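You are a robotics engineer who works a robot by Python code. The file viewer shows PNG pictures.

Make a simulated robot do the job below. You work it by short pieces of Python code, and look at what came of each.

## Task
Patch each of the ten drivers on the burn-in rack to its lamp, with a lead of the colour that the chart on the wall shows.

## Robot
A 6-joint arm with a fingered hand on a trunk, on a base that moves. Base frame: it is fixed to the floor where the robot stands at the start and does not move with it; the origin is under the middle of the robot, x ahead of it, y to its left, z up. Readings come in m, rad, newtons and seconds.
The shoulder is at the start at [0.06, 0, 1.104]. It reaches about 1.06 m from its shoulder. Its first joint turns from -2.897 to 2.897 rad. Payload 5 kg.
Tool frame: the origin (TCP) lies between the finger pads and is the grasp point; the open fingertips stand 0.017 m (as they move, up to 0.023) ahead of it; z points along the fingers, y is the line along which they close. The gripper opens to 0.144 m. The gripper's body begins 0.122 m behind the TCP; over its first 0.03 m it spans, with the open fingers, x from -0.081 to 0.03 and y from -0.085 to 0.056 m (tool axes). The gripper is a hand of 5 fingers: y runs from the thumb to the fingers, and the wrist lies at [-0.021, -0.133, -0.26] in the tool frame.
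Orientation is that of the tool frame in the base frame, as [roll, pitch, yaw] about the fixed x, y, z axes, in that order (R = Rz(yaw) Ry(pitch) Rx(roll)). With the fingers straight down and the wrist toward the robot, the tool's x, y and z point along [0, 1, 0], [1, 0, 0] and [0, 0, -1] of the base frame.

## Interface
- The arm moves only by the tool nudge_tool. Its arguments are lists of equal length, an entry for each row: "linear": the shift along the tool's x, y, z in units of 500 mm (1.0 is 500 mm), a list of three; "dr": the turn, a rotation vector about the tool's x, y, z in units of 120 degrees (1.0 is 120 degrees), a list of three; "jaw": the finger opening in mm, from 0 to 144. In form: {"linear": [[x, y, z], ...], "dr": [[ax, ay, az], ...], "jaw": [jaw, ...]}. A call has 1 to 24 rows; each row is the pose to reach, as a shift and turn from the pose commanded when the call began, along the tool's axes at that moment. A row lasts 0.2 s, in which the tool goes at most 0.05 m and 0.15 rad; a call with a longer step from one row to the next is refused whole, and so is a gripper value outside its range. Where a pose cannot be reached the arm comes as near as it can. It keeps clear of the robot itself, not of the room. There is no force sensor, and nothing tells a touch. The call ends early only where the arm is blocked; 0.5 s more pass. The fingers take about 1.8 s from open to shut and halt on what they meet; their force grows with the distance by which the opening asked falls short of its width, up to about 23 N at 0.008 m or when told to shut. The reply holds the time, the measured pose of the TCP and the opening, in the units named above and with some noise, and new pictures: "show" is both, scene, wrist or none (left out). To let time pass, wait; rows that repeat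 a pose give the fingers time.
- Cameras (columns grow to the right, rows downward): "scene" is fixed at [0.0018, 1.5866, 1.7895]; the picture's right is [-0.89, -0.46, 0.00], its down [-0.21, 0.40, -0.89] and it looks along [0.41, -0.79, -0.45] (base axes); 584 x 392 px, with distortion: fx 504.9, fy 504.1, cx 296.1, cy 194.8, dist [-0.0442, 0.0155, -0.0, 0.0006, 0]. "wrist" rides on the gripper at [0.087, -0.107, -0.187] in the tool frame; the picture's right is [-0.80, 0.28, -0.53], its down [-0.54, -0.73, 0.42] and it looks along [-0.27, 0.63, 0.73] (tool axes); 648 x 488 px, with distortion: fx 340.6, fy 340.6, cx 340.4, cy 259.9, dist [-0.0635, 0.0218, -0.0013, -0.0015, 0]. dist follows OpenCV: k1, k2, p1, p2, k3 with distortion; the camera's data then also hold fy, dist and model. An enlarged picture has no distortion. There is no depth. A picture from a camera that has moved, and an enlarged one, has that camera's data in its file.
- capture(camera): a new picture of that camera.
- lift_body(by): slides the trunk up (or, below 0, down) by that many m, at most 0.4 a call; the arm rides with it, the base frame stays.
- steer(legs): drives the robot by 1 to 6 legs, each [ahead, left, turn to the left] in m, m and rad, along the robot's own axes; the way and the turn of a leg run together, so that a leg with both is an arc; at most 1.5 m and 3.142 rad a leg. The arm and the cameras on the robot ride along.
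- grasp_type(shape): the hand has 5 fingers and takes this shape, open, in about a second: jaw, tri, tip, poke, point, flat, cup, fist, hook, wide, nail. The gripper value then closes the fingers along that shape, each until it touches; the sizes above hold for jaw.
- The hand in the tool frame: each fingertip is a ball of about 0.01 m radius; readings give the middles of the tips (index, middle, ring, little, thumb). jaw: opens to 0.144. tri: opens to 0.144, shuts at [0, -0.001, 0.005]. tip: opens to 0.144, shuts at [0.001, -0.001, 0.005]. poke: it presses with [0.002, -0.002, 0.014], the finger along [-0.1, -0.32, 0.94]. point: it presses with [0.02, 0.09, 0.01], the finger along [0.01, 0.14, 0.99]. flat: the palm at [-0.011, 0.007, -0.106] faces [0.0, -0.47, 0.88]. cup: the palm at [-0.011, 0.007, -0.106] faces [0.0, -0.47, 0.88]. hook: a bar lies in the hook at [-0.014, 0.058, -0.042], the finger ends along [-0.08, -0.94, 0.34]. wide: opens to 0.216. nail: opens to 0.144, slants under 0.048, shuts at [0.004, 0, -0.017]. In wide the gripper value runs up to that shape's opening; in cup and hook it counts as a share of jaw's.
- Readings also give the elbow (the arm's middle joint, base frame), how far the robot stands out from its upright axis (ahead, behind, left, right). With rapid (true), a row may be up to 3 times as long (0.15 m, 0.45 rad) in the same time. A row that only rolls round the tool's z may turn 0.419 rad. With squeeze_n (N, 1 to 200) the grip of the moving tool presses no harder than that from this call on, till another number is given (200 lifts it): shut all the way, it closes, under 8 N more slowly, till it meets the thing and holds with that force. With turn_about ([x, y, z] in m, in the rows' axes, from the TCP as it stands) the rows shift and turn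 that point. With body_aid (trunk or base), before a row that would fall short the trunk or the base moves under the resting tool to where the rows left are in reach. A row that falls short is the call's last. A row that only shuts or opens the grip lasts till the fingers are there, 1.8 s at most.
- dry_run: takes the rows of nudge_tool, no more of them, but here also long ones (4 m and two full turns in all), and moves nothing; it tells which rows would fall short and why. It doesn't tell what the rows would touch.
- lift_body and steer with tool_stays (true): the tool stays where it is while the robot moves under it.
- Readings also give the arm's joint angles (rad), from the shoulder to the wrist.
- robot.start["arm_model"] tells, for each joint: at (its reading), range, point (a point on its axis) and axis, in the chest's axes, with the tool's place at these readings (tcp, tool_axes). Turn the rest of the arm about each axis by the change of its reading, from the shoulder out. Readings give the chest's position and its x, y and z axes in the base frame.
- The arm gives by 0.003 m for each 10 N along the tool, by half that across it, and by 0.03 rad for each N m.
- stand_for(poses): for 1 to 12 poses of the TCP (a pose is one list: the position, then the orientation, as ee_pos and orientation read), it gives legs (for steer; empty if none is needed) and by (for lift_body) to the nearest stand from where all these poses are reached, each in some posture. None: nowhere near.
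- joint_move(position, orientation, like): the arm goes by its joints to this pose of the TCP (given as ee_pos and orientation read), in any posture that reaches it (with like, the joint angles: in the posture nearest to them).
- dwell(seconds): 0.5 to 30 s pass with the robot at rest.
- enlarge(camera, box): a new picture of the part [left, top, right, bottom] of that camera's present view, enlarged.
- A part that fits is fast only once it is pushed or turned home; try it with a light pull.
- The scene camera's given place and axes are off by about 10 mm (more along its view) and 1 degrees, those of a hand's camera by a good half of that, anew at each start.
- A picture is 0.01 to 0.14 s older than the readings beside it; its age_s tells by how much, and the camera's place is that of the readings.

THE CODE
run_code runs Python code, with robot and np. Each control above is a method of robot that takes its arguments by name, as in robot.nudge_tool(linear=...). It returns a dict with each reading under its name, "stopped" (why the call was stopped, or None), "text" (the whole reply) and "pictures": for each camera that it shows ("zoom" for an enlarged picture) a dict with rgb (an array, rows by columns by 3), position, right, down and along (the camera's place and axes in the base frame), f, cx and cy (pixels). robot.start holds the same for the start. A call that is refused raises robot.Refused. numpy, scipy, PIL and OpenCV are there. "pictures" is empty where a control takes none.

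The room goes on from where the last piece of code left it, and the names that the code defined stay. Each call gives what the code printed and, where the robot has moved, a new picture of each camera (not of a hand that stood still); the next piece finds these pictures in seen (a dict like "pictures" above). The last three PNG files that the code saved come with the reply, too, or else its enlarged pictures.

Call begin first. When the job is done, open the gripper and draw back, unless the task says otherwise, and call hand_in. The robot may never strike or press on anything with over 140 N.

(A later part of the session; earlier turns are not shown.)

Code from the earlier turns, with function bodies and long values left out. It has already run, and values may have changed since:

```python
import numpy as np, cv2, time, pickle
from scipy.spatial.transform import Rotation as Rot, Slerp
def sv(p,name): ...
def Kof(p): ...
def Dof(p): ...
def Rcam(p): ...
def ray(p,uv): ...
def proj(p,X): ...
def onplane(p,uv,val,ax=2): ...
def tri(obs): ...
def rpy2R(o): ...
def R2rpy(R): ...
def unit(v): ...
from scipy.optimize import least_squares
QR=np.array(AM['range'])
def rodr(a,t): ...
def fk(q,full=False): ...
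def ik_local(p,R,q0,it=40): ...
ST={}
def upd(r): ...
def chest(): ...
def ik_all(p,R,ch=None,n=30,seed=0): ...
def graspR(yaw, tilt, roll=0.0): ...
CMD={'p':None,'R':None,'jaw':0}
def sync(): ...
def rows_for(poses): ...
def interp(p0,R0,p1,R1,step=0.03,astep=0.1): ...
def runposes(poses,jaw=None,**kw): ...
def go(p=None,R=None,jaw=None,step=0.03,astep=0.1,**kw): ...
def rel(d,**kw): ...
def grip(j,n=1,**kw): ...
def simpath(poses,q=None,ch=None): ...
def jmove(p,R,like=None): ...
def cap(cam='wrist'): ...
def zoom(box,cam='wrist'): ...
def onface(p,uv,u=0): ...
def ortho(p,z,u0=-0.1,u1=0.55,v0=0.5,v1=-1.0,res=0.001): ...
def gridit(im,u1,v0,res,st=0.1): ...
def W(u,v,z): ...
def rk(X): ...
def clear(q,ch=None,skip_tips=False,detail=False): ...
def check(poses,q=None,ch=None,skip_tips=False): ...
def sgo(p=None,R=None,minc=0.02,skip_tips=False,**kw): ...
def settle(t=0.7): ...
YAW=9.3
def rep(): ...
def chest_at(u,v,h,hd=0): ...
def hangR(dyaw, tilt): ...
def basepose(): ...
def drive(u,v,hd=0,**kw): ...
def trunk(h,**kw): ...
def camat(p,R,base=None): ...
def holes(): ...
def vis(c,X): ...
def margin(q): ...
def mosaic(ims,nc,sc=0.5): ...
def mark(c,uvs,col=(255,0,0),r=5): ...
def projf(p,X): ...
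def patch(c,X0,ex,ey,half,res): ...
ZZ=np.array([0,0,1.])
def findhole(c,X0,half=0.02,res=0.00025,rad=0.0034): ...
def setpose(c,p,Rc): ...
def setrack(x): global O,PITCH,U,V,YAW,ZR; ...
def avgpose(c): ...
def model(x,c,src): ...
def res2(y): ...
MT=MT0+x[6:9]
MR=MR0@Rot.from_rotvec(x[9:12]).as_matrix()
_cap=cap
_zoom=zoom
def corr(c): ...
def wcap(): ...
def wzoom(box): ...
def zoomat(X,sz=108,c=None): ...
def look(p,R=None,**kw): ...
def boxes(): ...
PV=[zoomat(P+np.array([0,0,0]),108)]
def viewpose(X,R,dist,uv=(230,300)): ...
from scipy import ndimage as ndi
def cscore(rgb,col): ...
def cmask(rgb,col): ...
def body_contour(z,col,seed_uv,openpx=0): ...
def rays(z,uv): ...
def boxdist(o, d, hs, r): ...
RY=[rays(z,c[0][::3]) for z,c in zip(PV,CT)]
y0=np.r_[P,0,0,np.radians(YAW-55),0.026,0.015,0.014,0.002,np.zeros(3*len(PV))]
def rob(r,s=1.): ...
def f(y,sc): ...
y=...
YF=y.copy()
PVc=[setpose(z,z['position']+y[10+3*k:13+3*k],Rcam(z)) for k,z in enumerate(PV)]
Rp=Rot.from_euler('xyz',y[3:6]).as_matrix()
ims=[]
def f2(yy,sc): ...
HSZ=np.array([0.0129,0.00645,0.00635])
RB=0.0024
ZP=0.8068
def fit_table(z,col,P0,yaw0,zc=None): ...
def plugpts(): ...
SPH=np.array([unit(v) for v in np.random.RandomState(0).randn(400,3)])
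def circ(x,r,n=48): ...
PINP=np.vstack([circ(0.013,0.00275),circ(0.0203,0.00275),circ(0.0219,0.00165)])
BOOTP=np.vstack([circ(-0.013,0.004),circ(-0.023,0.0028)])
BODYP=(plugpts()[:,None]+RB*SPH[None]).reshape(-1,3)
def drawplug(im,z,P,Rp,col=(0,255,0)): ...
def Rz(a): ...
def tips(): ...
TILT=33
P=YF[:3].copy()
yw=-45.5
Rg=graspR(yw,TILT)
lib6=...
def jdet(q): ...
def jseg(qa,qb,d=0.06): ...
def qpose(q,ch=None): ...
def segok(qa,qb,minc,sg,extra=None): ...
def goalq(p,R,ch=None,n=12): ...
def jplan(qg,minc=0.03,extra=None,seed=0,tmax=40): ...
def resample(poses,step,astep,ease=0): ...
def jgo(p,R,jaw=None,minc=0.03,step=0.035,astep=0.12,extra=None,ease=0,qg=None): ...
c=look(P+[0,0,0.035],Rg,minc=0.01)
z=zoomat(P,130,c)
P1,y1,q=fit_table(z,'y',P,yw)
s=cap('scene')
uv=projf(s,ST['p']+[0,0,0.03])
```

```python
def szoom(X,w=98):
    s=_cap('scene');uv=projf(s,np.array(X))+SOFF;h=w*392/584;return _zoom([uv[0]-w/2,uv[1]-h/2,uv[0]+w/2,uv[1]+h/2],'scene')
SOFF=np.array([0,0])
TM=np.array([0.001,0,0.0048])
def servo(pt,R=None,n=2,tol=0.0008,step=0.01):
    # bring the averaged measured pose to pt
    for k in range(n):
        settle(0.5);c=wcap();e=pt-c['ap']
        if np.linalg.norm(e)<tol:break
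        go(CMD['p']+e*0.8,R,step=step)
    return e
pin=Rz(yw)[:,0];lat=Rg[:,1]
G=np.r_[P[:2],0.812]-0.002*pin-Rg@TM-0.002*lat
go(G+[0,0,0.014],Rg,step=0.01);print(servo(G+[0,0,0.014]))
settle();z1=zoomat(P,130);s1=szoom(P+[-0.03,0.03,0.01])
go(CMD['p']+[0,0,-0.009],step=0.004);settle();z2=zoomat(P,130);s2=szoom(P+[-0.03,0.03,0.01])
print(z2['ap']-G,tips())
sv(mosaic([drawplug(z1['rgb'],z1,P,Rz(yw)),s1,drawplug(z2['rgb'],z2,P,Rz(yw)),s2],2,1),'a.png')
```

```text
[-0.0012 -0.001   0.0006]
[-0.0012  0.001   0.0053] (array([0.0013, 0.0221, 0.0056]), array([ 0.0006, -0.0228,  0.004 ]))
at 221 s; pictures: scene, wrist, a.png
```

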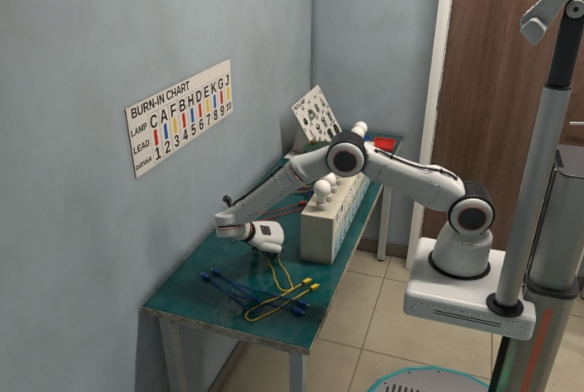

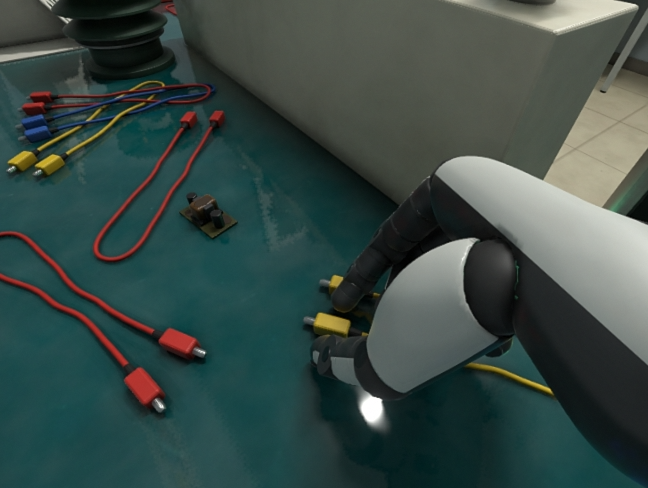

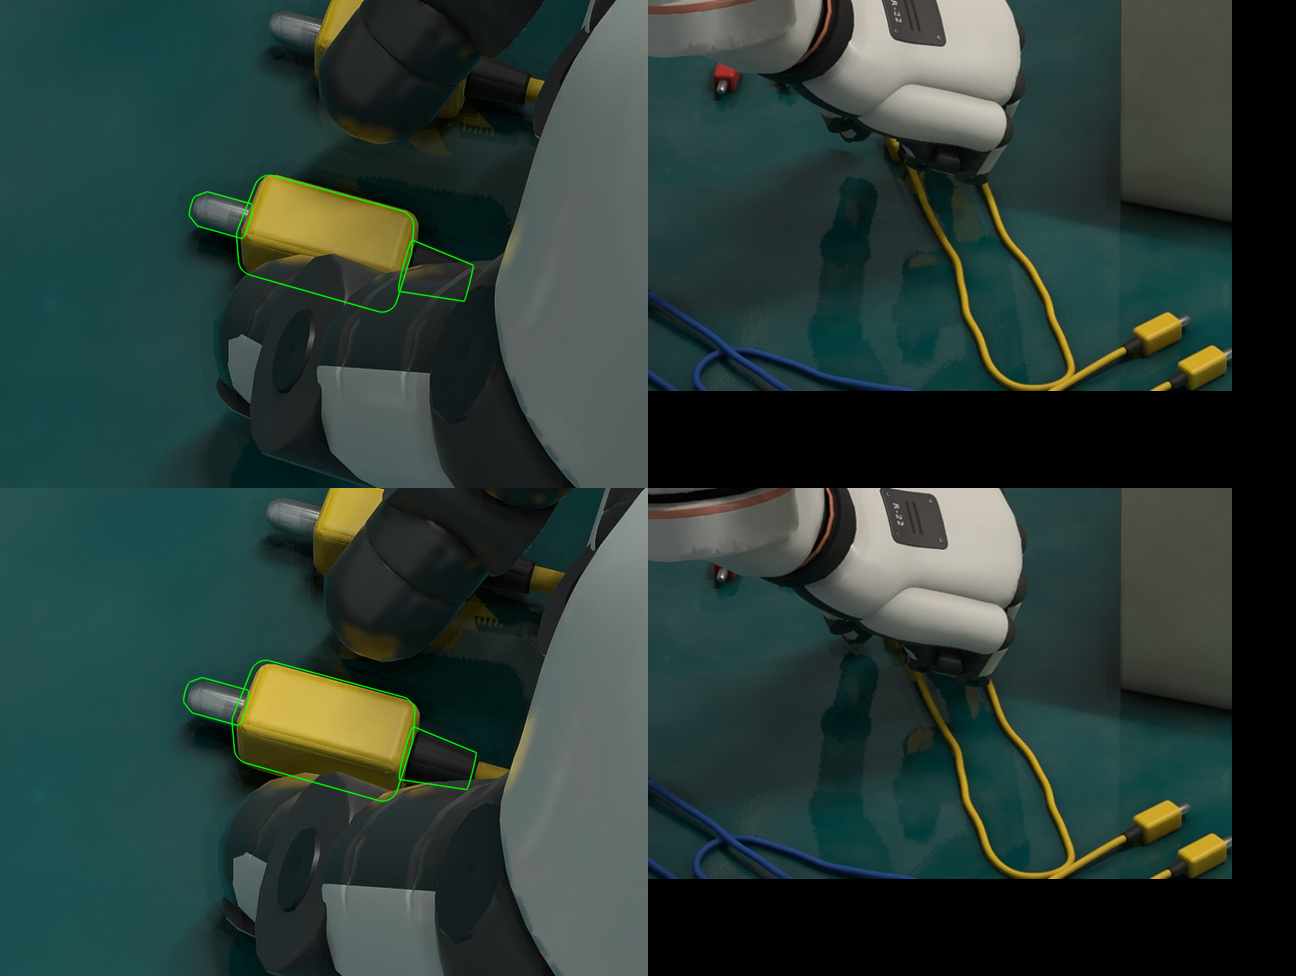

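```python
go(CMD['p']+[0.0005,-0.0005,-0.0058],step=0.003);settle();z1=zoomat(P,130);print(z1['ap']-G,tips())
grip(0,1);grip(0,4);settle();z2=zoomat(P,130);print(ST['finger_gap'],tips(),z2['ap']-G)
rel([0,0,0.03],step=0.006);settle();z3=zoomat(ST['p'],130);print(ST['finger_gap'],tips())
sv(mosaic([z1,z2,z3,szoom(ST['p'])],2,1),'a.png')
```

```text
[0.0004 0.0009 0.0027] (array([0.0013, 0.0221, 0.0056]), array([ 0.0004, -0.0218,  0.0039]))
0.004 (array([0.0055, 0.0109, 0.0063]), array([ 0.0019, -0.0156,  0.004 ])) [0.0002 0.0007 0.0022]
0.0038 (array([0.0022, 0.0105, 0.0069]), array([ 0.0023, -0.0169,  0.005 ]))
at 227 s; pictures: scene, wrist, a.png
```

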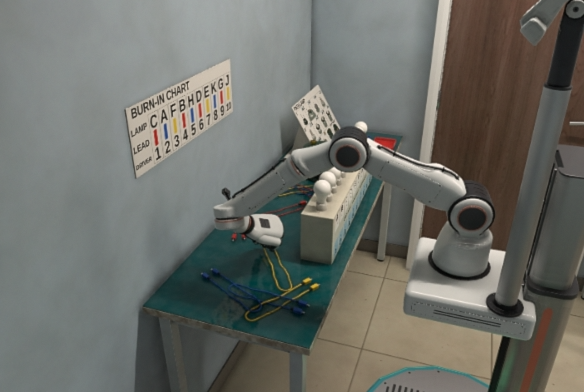

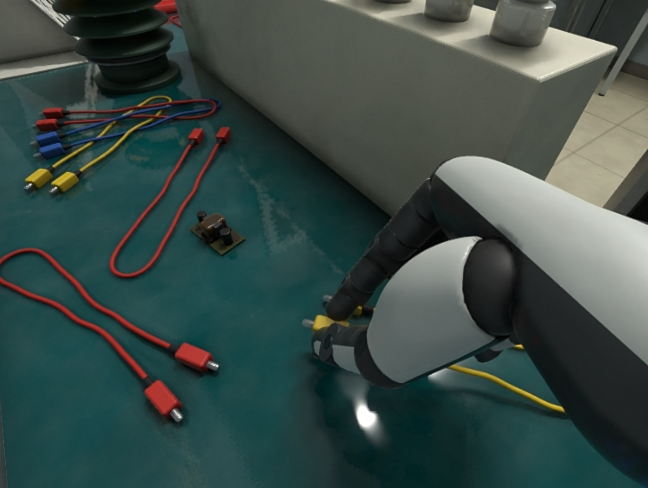

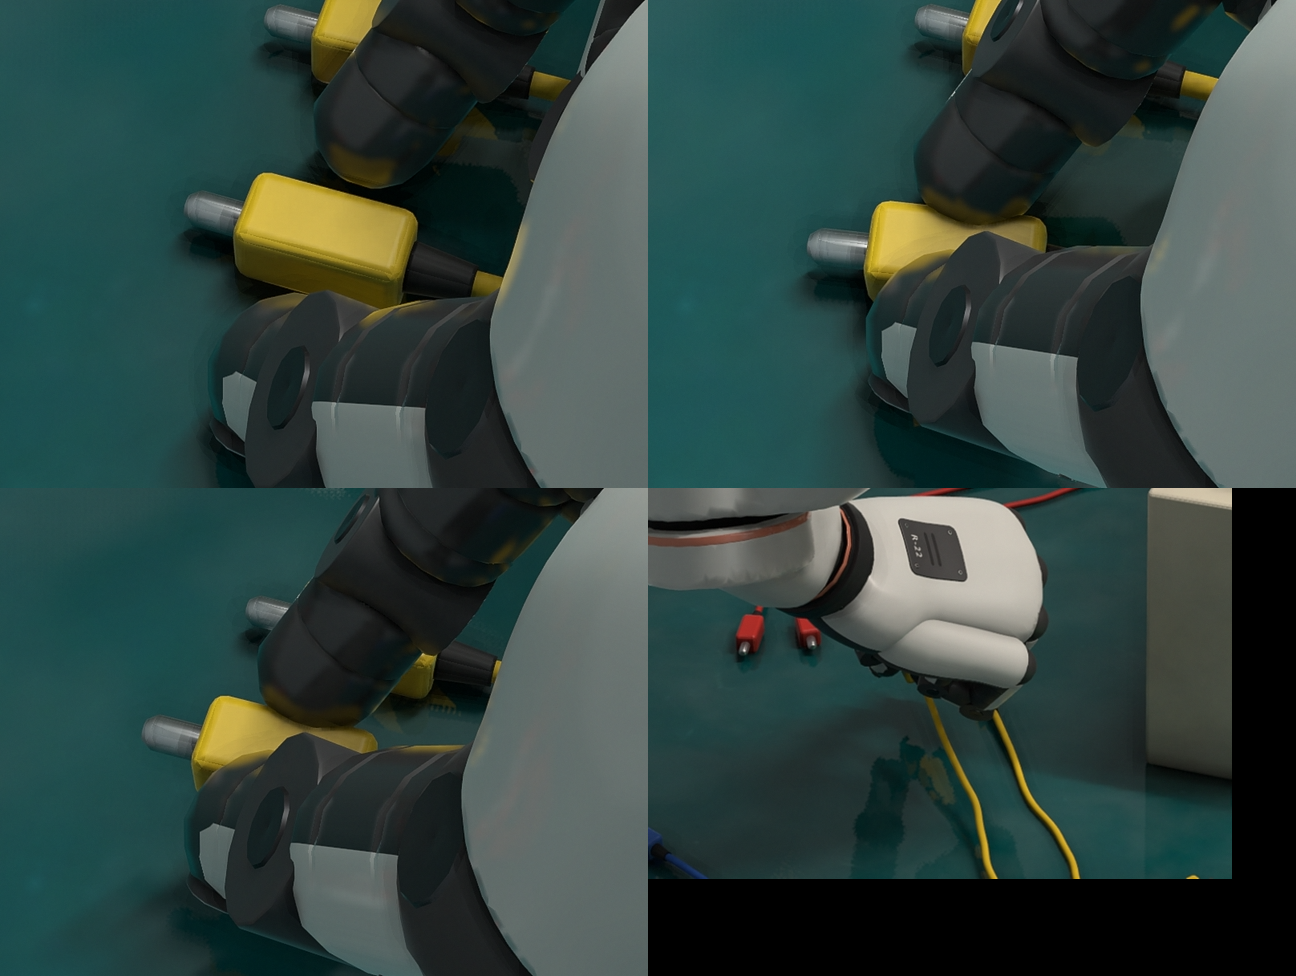

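```python
lib7=r'''
def hullpts(z,P,Rp,pts,sp=2.0):
    uv=projf(z,P+pts@Rp.T);idx=cv2.convexHull(uv.astype(np.float32),returnPoints=False)[:,0]
    out=[];nr=[];c=uv.mean(0)
    for a,b in zip(idx,np.roll(idx,-1)):
        L=np.linalg.norm(uv[b]-uv[a])
        if L<1e-6: continue
        t=(uv[b]-uv[a])/L;n=np.array([-t[1],t[0]]);n=n if n@(uv[a]-c)>0 else -n
        k=max(1,int(L/sp))
        for s in (np.arange(k)+.5)/k: out.append(np.r_[pts[a]*(1-s)+pts[b]*s,L/k]);nr.append(n)
    out=np.array(out);return out[:,:3],np.array(nr),out[:,3]
def pin_edges(z,P,Rp,rng,col):
    X,n,w=hullpts(z,P,Rp,PINP);uv=projf(z,P+X@Rp.T)
    bh=cv2.convexHull(projf(z,P+BODYP@Rp.T).astype(np.float32))
    ok=np.array([cv2.pointPolygonTest(bh,(float(a),float(b)),True)<-4 for a,b in uv])&(X[:,0]>0.0135)
    X,n,w,uv=X[ok],n[ok],w[ok],uv[ok]
    if len(X)==0: return X,n,uv,w
    im=np.log(np.asarray(z['rgb']).astype(np.float32)+15);d=np.arange(-rng-1.5,rng+1.51,0.25);t=np.c_[-n[:,1],n[:,0]]
    pr=0
    for k in(-1.5,0,1.5):
        pp=uv[:,None]+n[:,None]*d[None,:,None]+t[:,None]*k
        pr=pr+np.stack([ndi.map_coordinates(im[...,c],[pp[...,1],pp[...,0]],order=1,mode='nearest') for c in range(3)],-1)/3
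    g=ndi.gaussian_filter1d(pr,3,axis=1,order=1)*4;gm=g.mean(2,keepdims=True)
    g=np.sqrt(gm[...,0]**2+4*((g-gm)**2).mean(2))
    gw=g*np.exp(-0.5*(d/(rng*0.9))**2);gw[:,:4]=0;gw[:,-4:]=0;k=gw.argmax(1);i=np.arange(len(k))
    win=np.clip(k[:,None]+np.arange(-4,5),0,len(d)-1);gg=g[i[:,None],win]**3;off=(gg*d[win]).sum(1)/(gg.sum(1)+1e-12)
    return X,n,uv+n*off[:,None],np.sqrt(w/2)*np.clip(g[i,k]/0.05,0,1)
def fit_plug(z,col,P0,Rp0,prior=None,coarse=True,usepin=True,hs=None):
    # returns centre and axes (x = pin) in the frame in which z's pose is given
    hs=HSZ if hs is None else hs
    m=cmask(z['rgb'],col);uvc=projf(z,P0);seed=projf(z,P0+Rp0[:,0]*0.006)
    ct=body_contour(z,col,seed);pts,nr,_=ct;pts=pts[::2];nr=nr[::2];d=rays(z,pts)
    def pose(y): return P0+y[:3],Rp0@Rot.from_rotvec(y[3:]).as_matrix()
    pe=None
    def f(y,sc):
        P,Rp=pose(y);px=z['f']/np.linalg.norm(P-z['position'])
        r=boxdist(Rp.T@(z['position']-P),d@Rp,hs,RB)*px
        out=[np.where(r<0,rob(r,sc),rob(r,sc*4))*0.6]
        if pe is not None and len(pe[0]): out.append(rob(((projf(z,P+pe[0]@Rp.T)-pe[2])*pe[1]).sum(1),sc)*pe[3]*0.8)
        out.append(y[:3]/0.01);out.append(y[3:]/0.3)
        if prior: out.append(prior(P,Rp))
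        return np.concatenate(out)
    y=np.zeros(6);xs=[1e-3]*3+[.05]*3
    if coarse:
        for sc in(4,1.5): y=least_squares(f,y,args=(sc,),x_scale=xs).x
    for rng,sc in([(9,2),(5,1.2),(3,.7),(2,.6)] if coarse else [(4,1),(2,.6)]):
        if usepin: pe=pin_edges(z,*pose(y),rng,col)
        s=least_squares(f,y,args=(sc,),x_scale=xs);y=s.x
    P,Rp=pose(y);px=z['f']/np.linalg.norm(P-z['position']);r=boxdist(Rp.T@(z['position']-P),d@Rp,hs,RB)*px
    C=np.linalg.inv(s.jac.T@s.jac)
    return P,Rp,dict(inl=int((np.abs(r)<1).sum()),n=len(r),cost=s.cost,sd=np.sqrt(np.diag(C)),pts=pts,r=r,pe=pe)
def intool(z): return setpose(z,MT,MR)
def showfit(z,P,Rp,inf,up=2,half=130):
    im=cv2.resize(np.clip(np.asarray(z['rgb']).astype(float)*1.3,0,255).astype(np.uint8),None,fx=up,fy=up,interpolation=cv2.INTER_CUBIC)
    zz=dict(z);zz.update(f=z['f']*up,fy=z.get('fy',z['f'])*up,cx=(z['cx']+.5)*up-.5,cy=(z['cy']+.5)*up-.5)
    im=drawplug(im,zz,P,Rp)
    for (a,b),r in zip((inf['pts']+.5)*up-.5,inf['r']): cv2.circle(im,(int(round(a)),int(round(b))),1,(0,255,255) if abs(r)<1 else (255,0,255),-1)
    if inf['pe'] is not None:
        for (a,b) in (inf['pe'][2]+.5)*up-.5: cv2.circle(im,(int(round(a)),int(round(b))),1,(255,255,255),-1)
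    c=projf(zz,P+Rp[:,0]*0.003).astype(int);h=half*up
    return np.pad(im,((h*2,h*2),(h*2,h*2),(0,0)))[c[1]+h:c[1]+3*h,c[0]+h*2-int(h*1.4):c[0]+h*2+int(h*1.4)]
'''
open('lib7.py','w').write(lib7);exec(lib7)
RPT=graspR(0,TILT).T   # plug axes in the tool frame, nominal
ims=[]
for z in (z1,z2,z3):
    zt=intool(z);P0=z['aR'].T@(P-z['ap']) if z is not z3 else Pt
    Pt,Rt,inf=fit_plug(zt,'y',P0,RPT)
    print(Pt*1e3,'in plug axes rel. TM',RPT.T@(Pt-TM)*1e3,np.degrees(Rot.from_matrix(RPT.T@Rt).as_rotvec()),inf['inl'],inf['n'],inf['sd']*1e3,'world',rk(z['ap']+z['aR']@Pt))
    ims.append(showfit(zt,Pt,Rt,inf))
sv(mosaic(ims,2,1),'a.png')
```

```text
[  9.2685 -14.4995 -16.6454] in plug axes rel. TM [-4.7454 14.4995 22.489 ] [13.7491 -4.7249  3.8541] 111 325 [  0.3714   0.6493   1.0971 120.9753  16.0483  17.4725] world [0.2605 0.0602 0.8373]
[ 1.0997  0.1821 11.8673] in plug axes rel. TM [ 3.9327 -0.1821 -5.8728] [  7.8942 -11.3134  20.524 ] 38 267 [  0.2655   0.4571   0.751  122.5772  38.0066  23.6608] world [0.2536 0.0445 0.8083]
[ 4.43   -9.8458 -3.6542] in plug axes rel. TM [-1.7279  9.8458  8.9584] [ -1.5235 -24.1471   3.0917] 47 253 [ 1.0936  1.7759  3.1379 58.4696 36.3344 18.7319] world [0.2598 0.0549 0.8507]
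at 227 s; pictures: a.png
```

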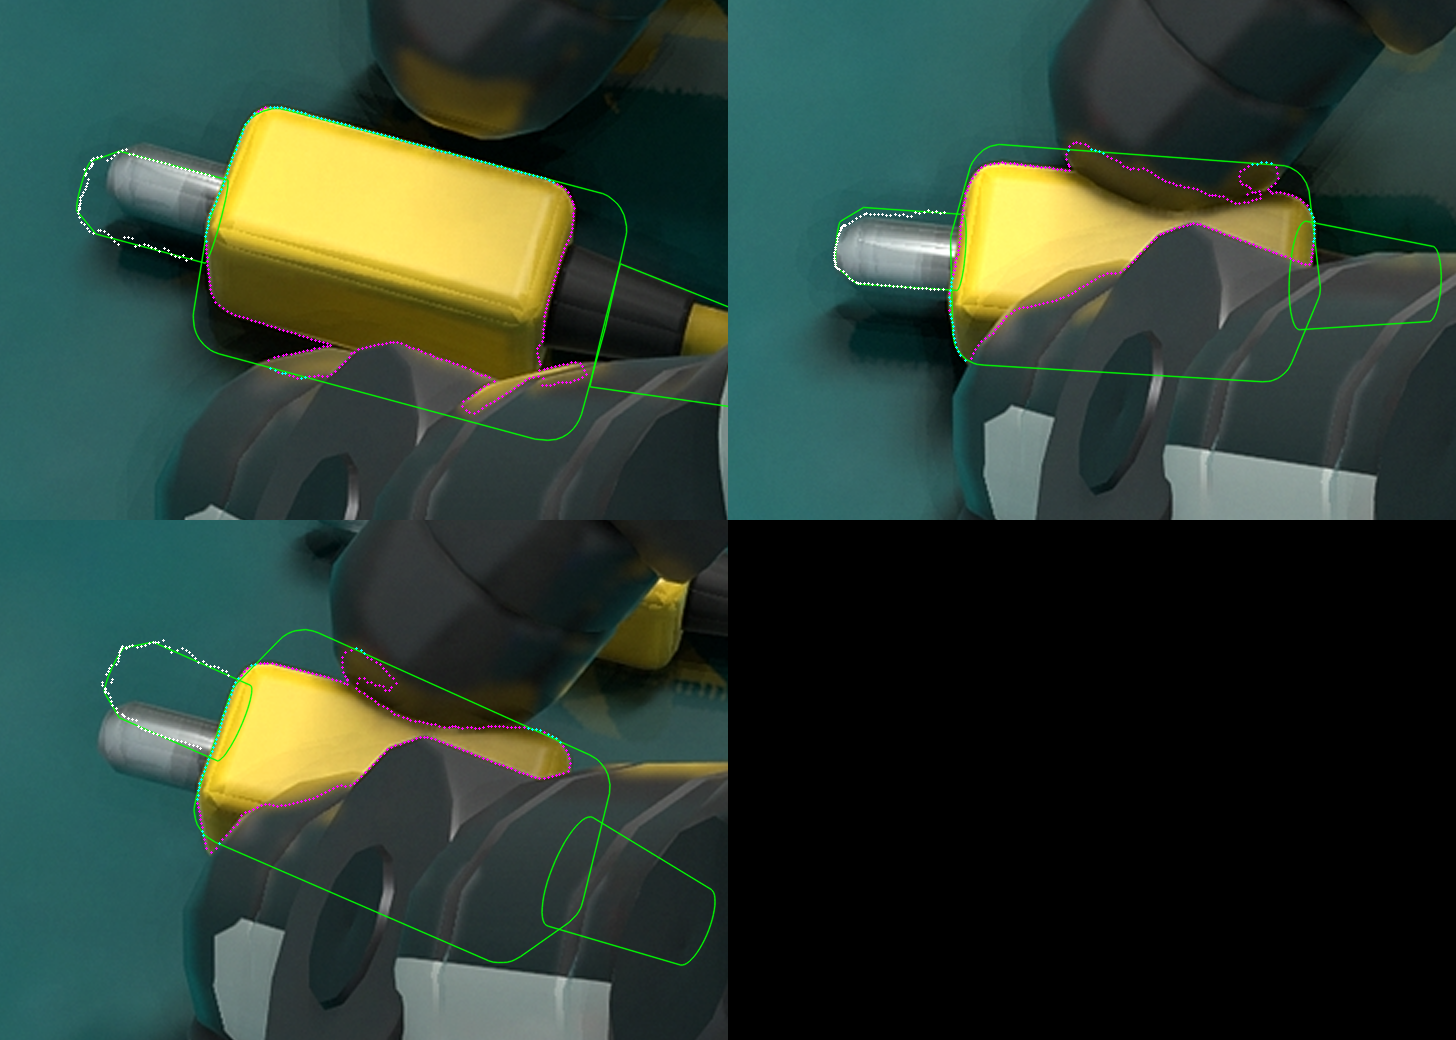

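```python
lib8=r'''
def sil(z,P,Rp,sp=3.0,boot=False):
    Xb,nb,wb=hullpts(z,P,Rp,BODYP,sp);Xp,np_,wp=hullpts(z,P,Rp,PINP,sp)
    def thin(X,n,w):
        s=np.cumsum(w);k=np.unique(np.searchsorted(s,np.arange(sp/2,s[-1],sp)));return X[k],n[k]
    Xb,nb=thin(Xb,nb,wb);Xp,np_=thin(Xp,np_,wp)
    H=lambda pts: cv2.convexHull(projf(z,P+pts@Rp.T).astype(np.float32))
    dist=lambda h,X: np.array([cv2.pointPolygonTest(h,(float(a),float(b)),True) for a,b in projf(z,P+X@Rp.T)])
    o=Rp.T@(z['position']-P)
    ok=(dist(H(BODYP),Xp)<-3)&(Xp[:,0]>0.0135);Xp,np_=Xp[ok],np_[ok]
    if o[0]>0.013: ok=dist(H(PINP),Xb)<-2;Xb,nb=Xb[ok],nb[ok]
    if o[0]<-0.013: ok=dist(H(BOOTP),Xb)<-2;Xb,nb=Xb[ok],nb[ok]
    return Xb,nb,Xp,np_
def gmaps(z,col,sig):
    s=np.clip(cscore(z['rgb'],col),-5,None);ref=np.percentile(s[cmask(z['rgb'],col)],70)
    s=np.sqrt(np.clip(s/ref,0,1.2)+0.25);k=sig*2.5/0.62
    gb=np.stack([ndi.gaussian_filter(s,sig,order=(0,1)),ndi.gaussian_filter(s,sig,order=(1,0))],-1)*k
    L=np.log(np.asarray(z['rgb']).astype(np.float32)+15);m=L.mean(2);ch=[m,1.6*(L[...,0]-m),1.6*(L[...,2]-m)]
    gp=np.stack([np.stack([ndi.gaussian_filter(c,sig,order=(0,1)),ndi.gaussian_filter(c,sig,order=(1,0))],-1) for c in ch],2)*sig*2.5
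    return gb.astype(np.float32),gp.reshape(gp.shape[0],gp.shape[1],6).astype(np.float32)
def samp(M,uv):
    x=uv[...,0].astype(np.float32);y=uv[...,1].astype(np.float32)
    return np.stack([cv2.remap(np.ascontiguousarray(M[...,c]),x,y,cv2.INTER_LINEAR,borderMode=cv2.BORDER_CONSTANT) for c in range(M.shape[2])],-1)
def scores(z,Ps,Rs,S,G):
    Xb,nb,Xp,np_=S;gb,gp=G
    uv=projf(z,Ps[:,None]+np.einsum('nij,kj->nki',Rs,Xb));g=samp(gb,uv);a=-(g*nb).sum(-1);t=np.abs(g[...,0]*nb[:,1]-g[...,1]*nb[:,0])
    sb=np.tanh(np.clip(a-1.5*t,0,None)/0.6).sum(1)
    if len(Xp)==0: return sb
    uv=projf(z,Ps[:,None]+np.einsum('nij,kj->nki',Rs,Xp));g=samp(gp,uv).reshape(len(Ps),len(Xp),3,2)
    a=np.linalg.norm((g*np_[:,None]).sum(-1),axis=-1);t=np.linalg.norm(g[...,0]*np_[:,None,1]-g[...,1]*np_[:,None,0],axis=-1)
    return sb+0.9*np.tanh(np.clip(a-1.5*t,0,None)/0.3).sum(1)
def search_plug(z,col,P0,R0,sp,sr,seed=0,nstart=4,Pinit=None,Rinit=None):
    # sp, sr: prior sd along / about the plug's nominal axes
    rs=np.random.RandomState(seed);sd=np.r_[sp,sr];best=None;Gs={s:gmaps(z,col,s) for s in(5,2.5,1.2)}
    pose=lambda Y:(P0+Y[:,:3]@R0.T,R0@Rot.from_rotvec(Y[:,3:]).as_matrix())
    for st in range(nstart):
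        mu=np.zeros(6) if Pinit is None else np.r_[R0.T@(Pinit-P0),Rot.from_matrix(R0.T@Rinit).as_rotvec()]
        C=np.diag(sd**2)*(1 if Pinit is None else 0.1)
        for it,sg in enumerate([5]*5+[2.5]*6+[1.2]*7):
            if it%3==0: Pm,Rm=pose(mu[None]);S=sil(z,Pm[0],Rm[0])
            N=2500 if it<2 else 700;Y=rs.multivariate_normal(mu,C,N);Y[0]=mu
            sc=scores(z,*pose(Y),S,Gs[sg])-0.7*((Y/sd)**2).sum(1);k=np.argsort(-sc)[:35]
            C=np.cov((Y[k]).T)*1.5+0.3*np.outer(Y[k].mean(0)-mu,Y[k].mean(0)-mu)+np.diag(sd**2)*1e-5;mu=Y[k].mean(0)
        if best is None or sc.max()>best[0]:best=(sc.max(),mu)
    Pm,Rm=pose(best[1][None]);return Pm[0],Rm[0],best[0]
def edge_meas(z,P,Rp,G,rng):
    Xb,nb,Xp,np_=sil(z,P,Rp,2.5);d=np.arange(-rng,rng+.01,0.25);out=[]
    for X,n,kind in((Xb,nb,0),(Xp,np_,1)):
        if len(X)==0: continue
        uv=projf(z,P+X@Rp.T);pp=uv[:,None]+n[:,None]*d[None,:,None];g=samp(G[kind],pp)
        if kind==0: a=-(g*n[:,None]).sum(-1);t=np.abs(g[...,0]*n[:,None,1]-g[...,1]*n[:,None,0]);th=0.6
        else:
            g=g.reshape(len(X),len(d),3,2);a=np.linalg.norm((g*n[:,None,None]).sum(-1),axis=-1);t=np.linalg.norm(g[...,0]*n[:,None,None,1]-g[...,1]*n[:,None,None,0],axis=-1);th=0.3
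        k=a.argmax(1);i=np.arange(len(X));ok=(k>0)&(k<len(d)-1);win=np.clip(k[:,None]+np.arange(-3,4),0,len(d)-1);gg=np.clip(a[i[:,None],win],1e-6,None)**4
        off=(gg*d[win]).sum(1)/gg.sum(1);w=np.tanh(np.clip(a[i,k]-2*t[i,k],0,None)/th)*ok;u=w>0.15
        out.append((X[u],n[u],(uv+n*off[:,None])[u],w[u]))
    return [np.concatenate([o[j] for o in out]) for j in range(4)]
def refine_plug(z,col,P,Rp,P0,R0,sp,sr,extra=None):
    G=gmaps(z,col,1.0);sd=np.r_[sp,sr];y=np.r_[R0.T@(P-P0),Rot.from_matrix(R0.T@Rp).as_rotvec()]
    pose=lambda y:(P0+R0@y[:3],R0@Rot.from_rotvec(y[3:]).as_matrix())
    for rng,sc in[(4,1.2),(3,.8),(2.5,.6),(2.5,.5)]:
        X,n,uv,w=edge_meas(z,*pose(y),G,rng)
        def rr(y): P,Rp=pose(y);return ((projf(z,P+X@Rp.T)-uv)*n).sum(1)
        def f(y): return np.r_[rob(rr(y),sc)*w*1.2,y/sd,extra(*pose(y)) if extra else []]
        s=least_squares(f,y,x_scale=[1e-3]*3+[.05]*3);y=s.x
    r=rr(y);C=np.linalg.inv(s.jac.T@s.jac);P,Rp=pose(y)
    return P,Rp,dict(inl=int((np.abs(r)<1).sum()),n=len(r),rms=np.median(np.abs(r)),sd=np.sqrt(np.diag(C)),pts=uv,r=r,pe=None)
'''
open('lib8.py','w').write(lib8);exec(lib8)
ims=[];t0=time.time()
for z in (z1,z2,z3):
    zt=intool(z);P0=TM+RPT@[0.002,0.002,-0.007];sp=[.004,.003,.003];sr=[.2,.15,.15]
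    Pt,Rt,sc=search_plug(zt,'y',P0,RPT,sp,sr);Pt,Rt,inf=refine_plug(zt,'y',Pt,Rt,P0,RPT,sp,sr)
    print(round(sc),'rel. TM',RPT.T@(Pt-TM)*1e3,np.degrees(Rot.from_matrix(RPT.T@Rt).as_rotvec()),inf['inl'],inf['n'],inf['rms'],inf['sd']*1e3,'world',rk(z['ap']+z['aR']@Pt))
    ims.append(showfit(zt,Pt,Rt,inf))
sv(mosaic(ims,2,1),'a.png');print(time.time()-t0)
```

```text
112 rel. TM [ 2.1562 -3.1143 -7.3416] [ 4.5208 -1.3816  0.6908] 172 184 0.17225847588794913 [ 0.1566  0.3646  0.6575 38.2176 11.682   7.7345] world [0.2505 0.0443 0.8073]
71 rel. TM [ 3.3107  1.7035 -5.3122] [-5.8606 -1.7937 10.6292] 111 120 0.17918172296509594 [ 0.1507  0.3302  0.5883 35.6981 12.5058  7.9911] world [0.2548 0.0461 0.8089]
76 rel. TM [ 2.2509  1.7937 -7.9761] [ 0.073  -0.5214  1.3582] 99 112 0.1440040657149681 [ 0.2133  0.4741  0.8802 43.2652 10.895   6.8163] world [0.2556 0.047  0.8337]
13.40857720375061
at 227 s; pictures: a.png
```

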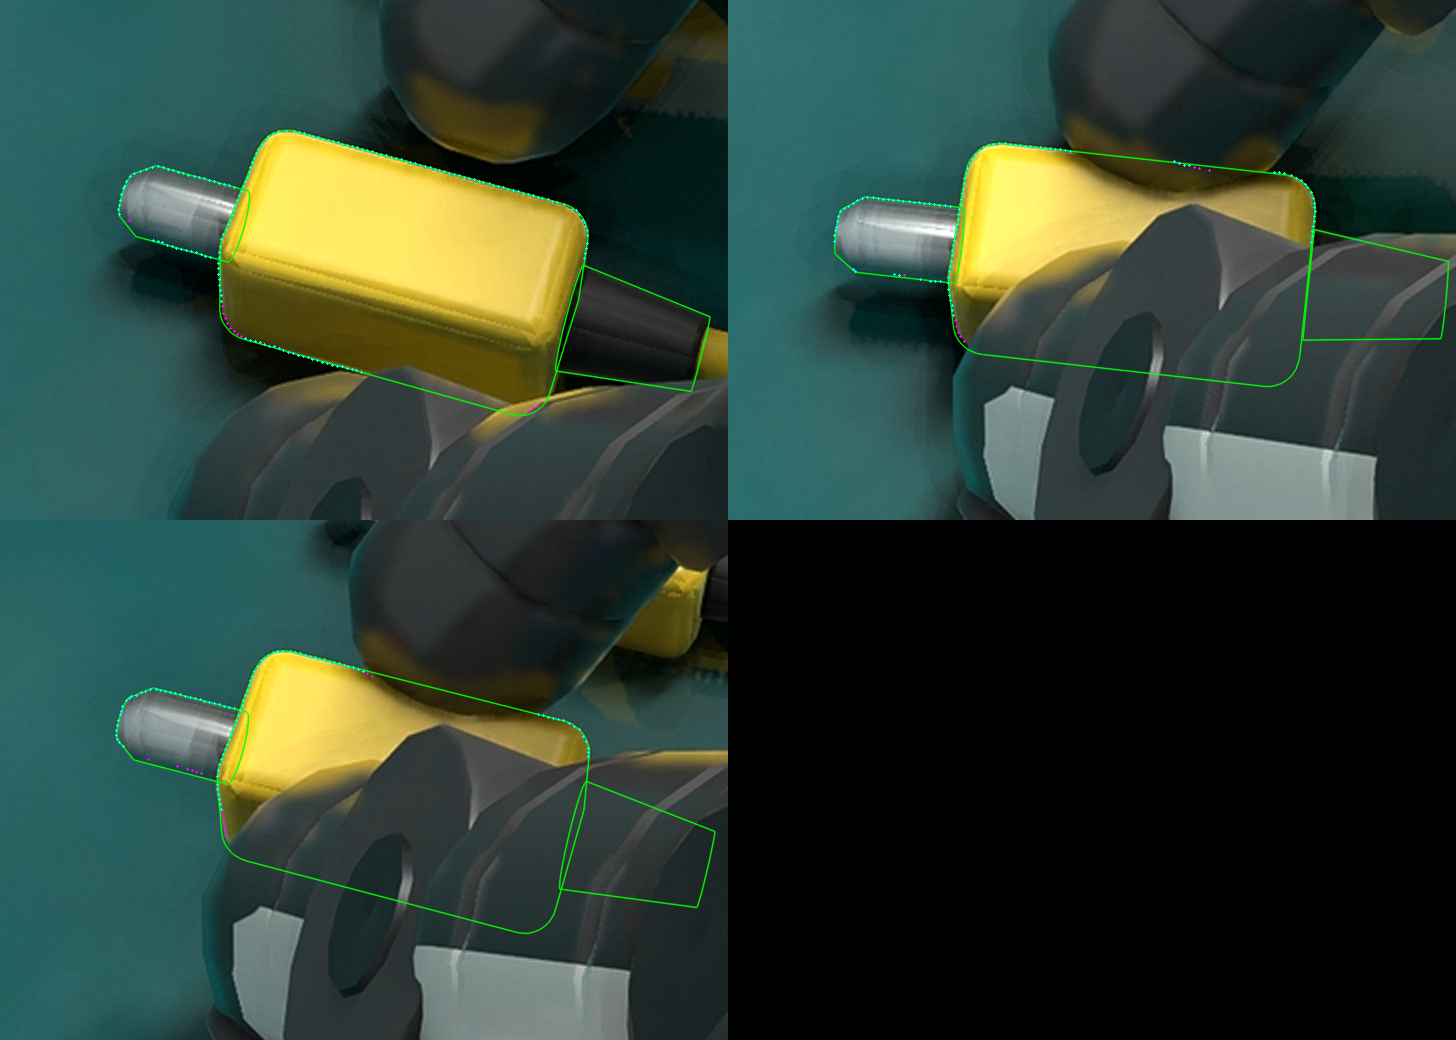

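```python
PH={'P':Pt.copy(),'R':Rt.copy()}
def inhand(col,full=False,show=None,P0=None,R0=None):
    zt=intool(wzoom([332-54,322-41,332+54,322+40.3]))
    P0=TM+RPT@[0.002,0.002,-0.007] if P0 is None else P0;R0=RPT if R0 is None else R0;sp=[.004,.003,.003];sr=[.2,.2,.15]
    if full: Pt,Rt,sc=search_plug(zt,col,P0,R0,sp,sr)
    else: Pt,Rt,sc=search_plug(zt,col,P0,R0,sp,sr,nstart=2,Pinit=PH['P'],Rinit=PH['R'])
    Pt,Rt,inf=refine_plug(zt,col,Pt,Rt,P0,R0,sp,sr);PH.update(P=Pt,R=Rt,im=showfit(zt,Pt,Rt,inf),z=zt)
    print('inhand',round(sc),(RPT.T@(Pt-TM)*1e3).round(1),np.degrees(Rot.from_matrix(RPT.T@Rt).as_rotvec()).round(1),'tip',(RPT.T@(Pt+Rt[:,0]*0.0219-TM)*1e3).round(1),inf['inl'],inf['n'],round(inf['rms'],2),'gap',ST['finger_gap'])
    return PH['im']
def ego(p,R=None,step=0.02,astep=0.06,ease=7,minc=0.02,skip_tips=False):
    R=CMD['R'] if R is None else R;poses=resample(interp(CMD['p'],CMD['R'],np.array(p,float),R,0.02,0.05),step,astep,ease)
    s=check(poses,skip_tips=skip_tips);assert s['err']<1e-3 and s['jump']<0.4 and s['clear'][0]>minc,s
    return runposes(poses)
ego(W(0.22,0.09,1.0),minc=0.005);settle(3);a=inhand('y')
print(check(interp(CMD['p'],CMD['R'],W(0.18,0.12,1.43),graspR(YAW-10,55))))
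ego(W(0.18,0.12,1.43),graspR(YAW-10,55));settle(3);b=inhand('y')
sv(mosaic([a,b],2,1),'a.png')
```

```text
inhand 97 [ 2.2  1.8 -7.7] [-5.6 -2.   2. ] tip [24.1  2.6 -6.9] 140 146 0.16 gap 0.0047
{'q': array([-0.365 , -0.1387,  0.    ,  1.6539, -1.5334,  1.5867,  2.0825]), 'err': 0.0, 'jump': 0.08, 'margin': 0.31, 'clear': (0.0719, 'bulbs', 2)}
numpy/_core/fromnumeric.py:3860: RuntimeWarning: Mean of empty slice.
  return _methods._mean(a, axis=axis, dtype=dtype,
numpy/_core/_methods.py:144: RuntimeWarning: invalid value encountered in scalar divide
  ret = ret.dtype.type(ret / rcount)
inhand 1 [ 2.  2. -7.] [ 0.  0. -0.] tip [23.9  2.  -7. ] 0 0 nan gap 0.0
at 243 s; pictures: scene, wrist, a.png
```

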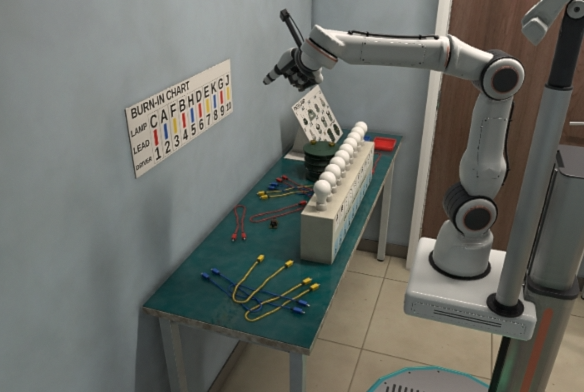

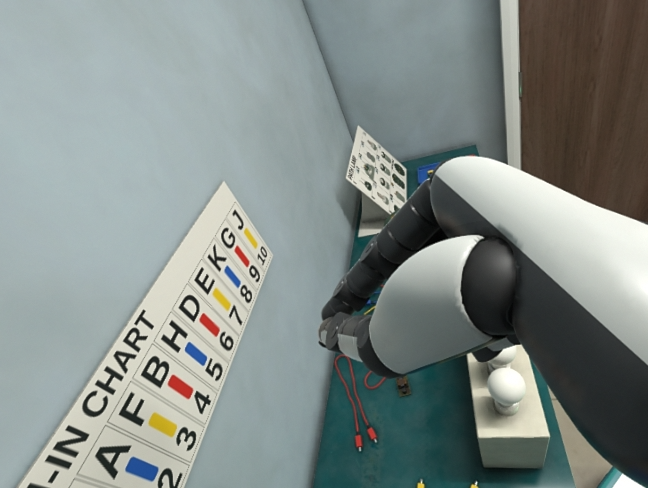

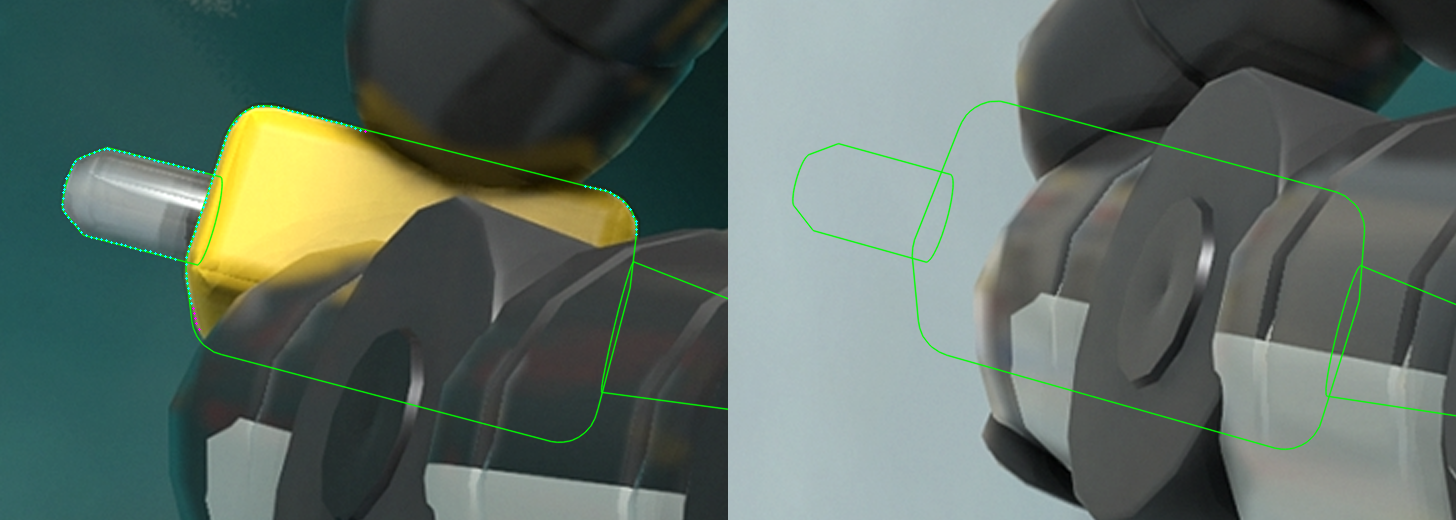

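```python
r=upd(robot.grasp_type(shape='nail'));grip(24,3);settle();print(tips(),ST['finger_gap'])
jgo(W(0.14,0.22,1.0),graspR(YAW+10,15));settle();c=wcap()
sv(gridit(ortho(c,ZP,v0=0.5,v1=-0.2),0.55,0.5,0.001),'a.png')
z=wzoom([332-70,322-60,332+90,322+60]);sv(z,'b.png')
sv(szoom(ST['p']+[0,0,0.02],70),'c.png')
```

```text
(array([ 0.0043,  0.0213, -0.0159]), array([ 0.003 , -0.0244, -0.0176])) 0.0226
at 252 s; pictures: scene, wrist, a.png, b.png, c.png
```

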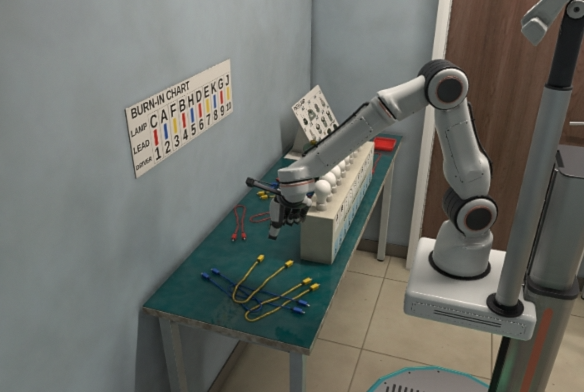

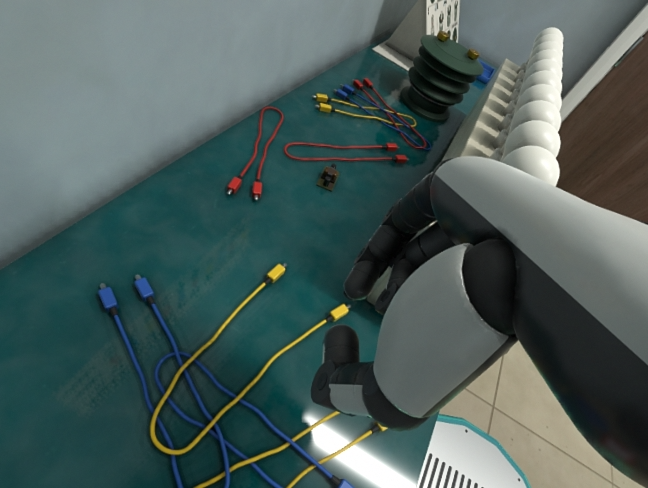

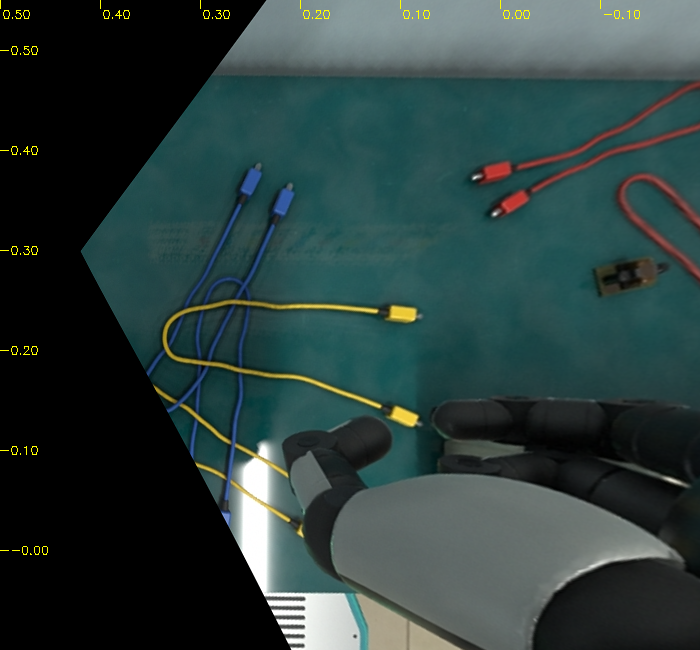

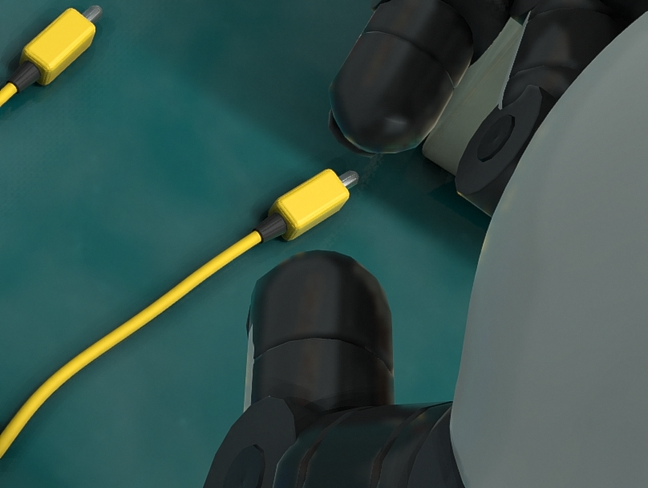

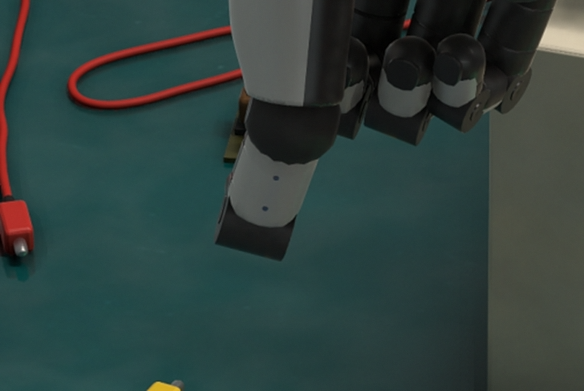

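```python
SC=_cap('scene');ph=W(0.1,0.42,1.3);dv=unit(ph-SC['position'])
def prof(R,ex,ey,sh,j,half=0.08,cen=(-0.02,0,-0.04),w=80):
    X0=ST['p']+ST['R']@np.array(cen);z=szoom(X0,w);im,g=patch(z,X0,ST['R']@np.array(ex),ST['R']@np.array(ey),half,half/300)
    im=np.clip(im.astype(float)*1.6,0,255).astype(np.uint8).copy();res=half/300
    for t in ST['fingertips']:
        X=ST['p']+ST['R']@np.array(t);o=z['position'];n=np.cross(ST['R']@np.array(ex),ST['R']@np.array(ey));Xp=o+(X-o)*((X0-o)@n)/((X-o)@n)-X0
        cv2.circle(im,(int(300+Xp@ST['R']@ex/res),int(300+Xp@ST['R']@ey/res)),int(0.01/res),(0,255,0),1)
    for k in np.arange(-0.12,0.12,0.01):
        a=int(300+(k-np.dot(cen,ex))/res);b=int(300+(k-np.dot(cen,ey))/res)
        cv2.line(im,(a,0),(a,8),(255,255,0),1);cv2.putText(im,'%d'%round(k*1e3),(a-10,20),0,0.35,(255,255,0),1)
        cv2.line(im,(0,b),(8,b),(255,255,0),1);cv2.putText(im,'%d'%round(k*1e3),(10,b+4),0,0.35,(255,255,0),1)
    cv2.putText(im,sh+' %d'%j,(450,580),0,0.7,(255,255,0),1);return im
y=dv;z=unit(-ZZ-y*(-ZZ@y));Ra=np.array([np.cross(y,z),y,z]).T
x=-dv;Rb=np.array([x,np.cross(z,x),z]).T
print(goalq(ph,Ra),goalq(ph,Rb))
ims=[]
for R,ex,ey,cen,half,w in[(Ra,[-1,0,0],[0,0,1],(-0.025,0,-0.04),0.075,95),(Rb,[0,-1,0],[0,0,1],(0,0,-0.02),0.05,70)]:
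    if not goalq(ph,R): continue
    jgo(ph,R)
    for sh in('nail','tip','tri'):
        upd(robot.grasp_type(shape=sh));grip(13,1);grip(13,3);settle();ims.append(prof(R,np.array(ex),np.array(ey),sh,13,half,cen,w));print(sh,ST['fingertips'],ST['finger_gap'])
sv(mosaic(ims,3,1),'a.png')
```

```text
[array([-0.5382,  0.3124,  0.    ,  1.0473, -1.0419,  2.2614,  0.8178])] [array([-0.2376, -0.0537,  0.    ,  1.6476,  0.2296,  1.1638, -0.5352])]
nail [[0.0039, 0.0169, -0.0157], [-0.0118, -0.0048, -0.067], [-0.0353, -0.0098, -0.0782], [-0.052, -0.0122, -0.0884], [0.003, -0.0178, -0.018]] 0.0118
tip [[0.0009, 0.0154, 0.0061], [-0.0119, -0.0052, -0.0666], [-0.0353, -0.0098, -0.0782], [-0.052, -0.0122, -0.0884], [-0.0007, -0.0172, 0.0053]] 0.0114
tri [[0.0121, 0.0158, 0.0065], [-0.012, 0.0167, 0.0051], [-0.035, -0.0099, -0.0787], [-0.0518, -0.0116, -0.0882], [0.0005, -0.0176, 0.0044]] 0.0115
nail [[0.0036, 0.0174, -0.0156], [-0.0125, -0.0053, -0.0666], [-0.0347, -0.0102, -0.0778], [-0.051, -0.0118, -0.0875], [0.0032, -0.0183, -0.0181]] 0.0132
tip [[0.0016, 0.0162, 0.0066], [-0.0123, -0.0045, -0.0666], [-0.0351, -0.0099, -0.0788], [-0.052, -0.0111, -0.0883], [0.0007, -0.0184, 0.005]] 0.0098
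tri [[0.0124, 0.0164, 0.0062], [-0.0124, 0.0172, 0.0061], [-0.0347, -0.0105, -0.0767], [-0.0513, -0.012, -0.0881], [-0.0003, -0.0172, 0.0035]] 0.0132
at 291 s; pictures: scene, wrist, a.png
```

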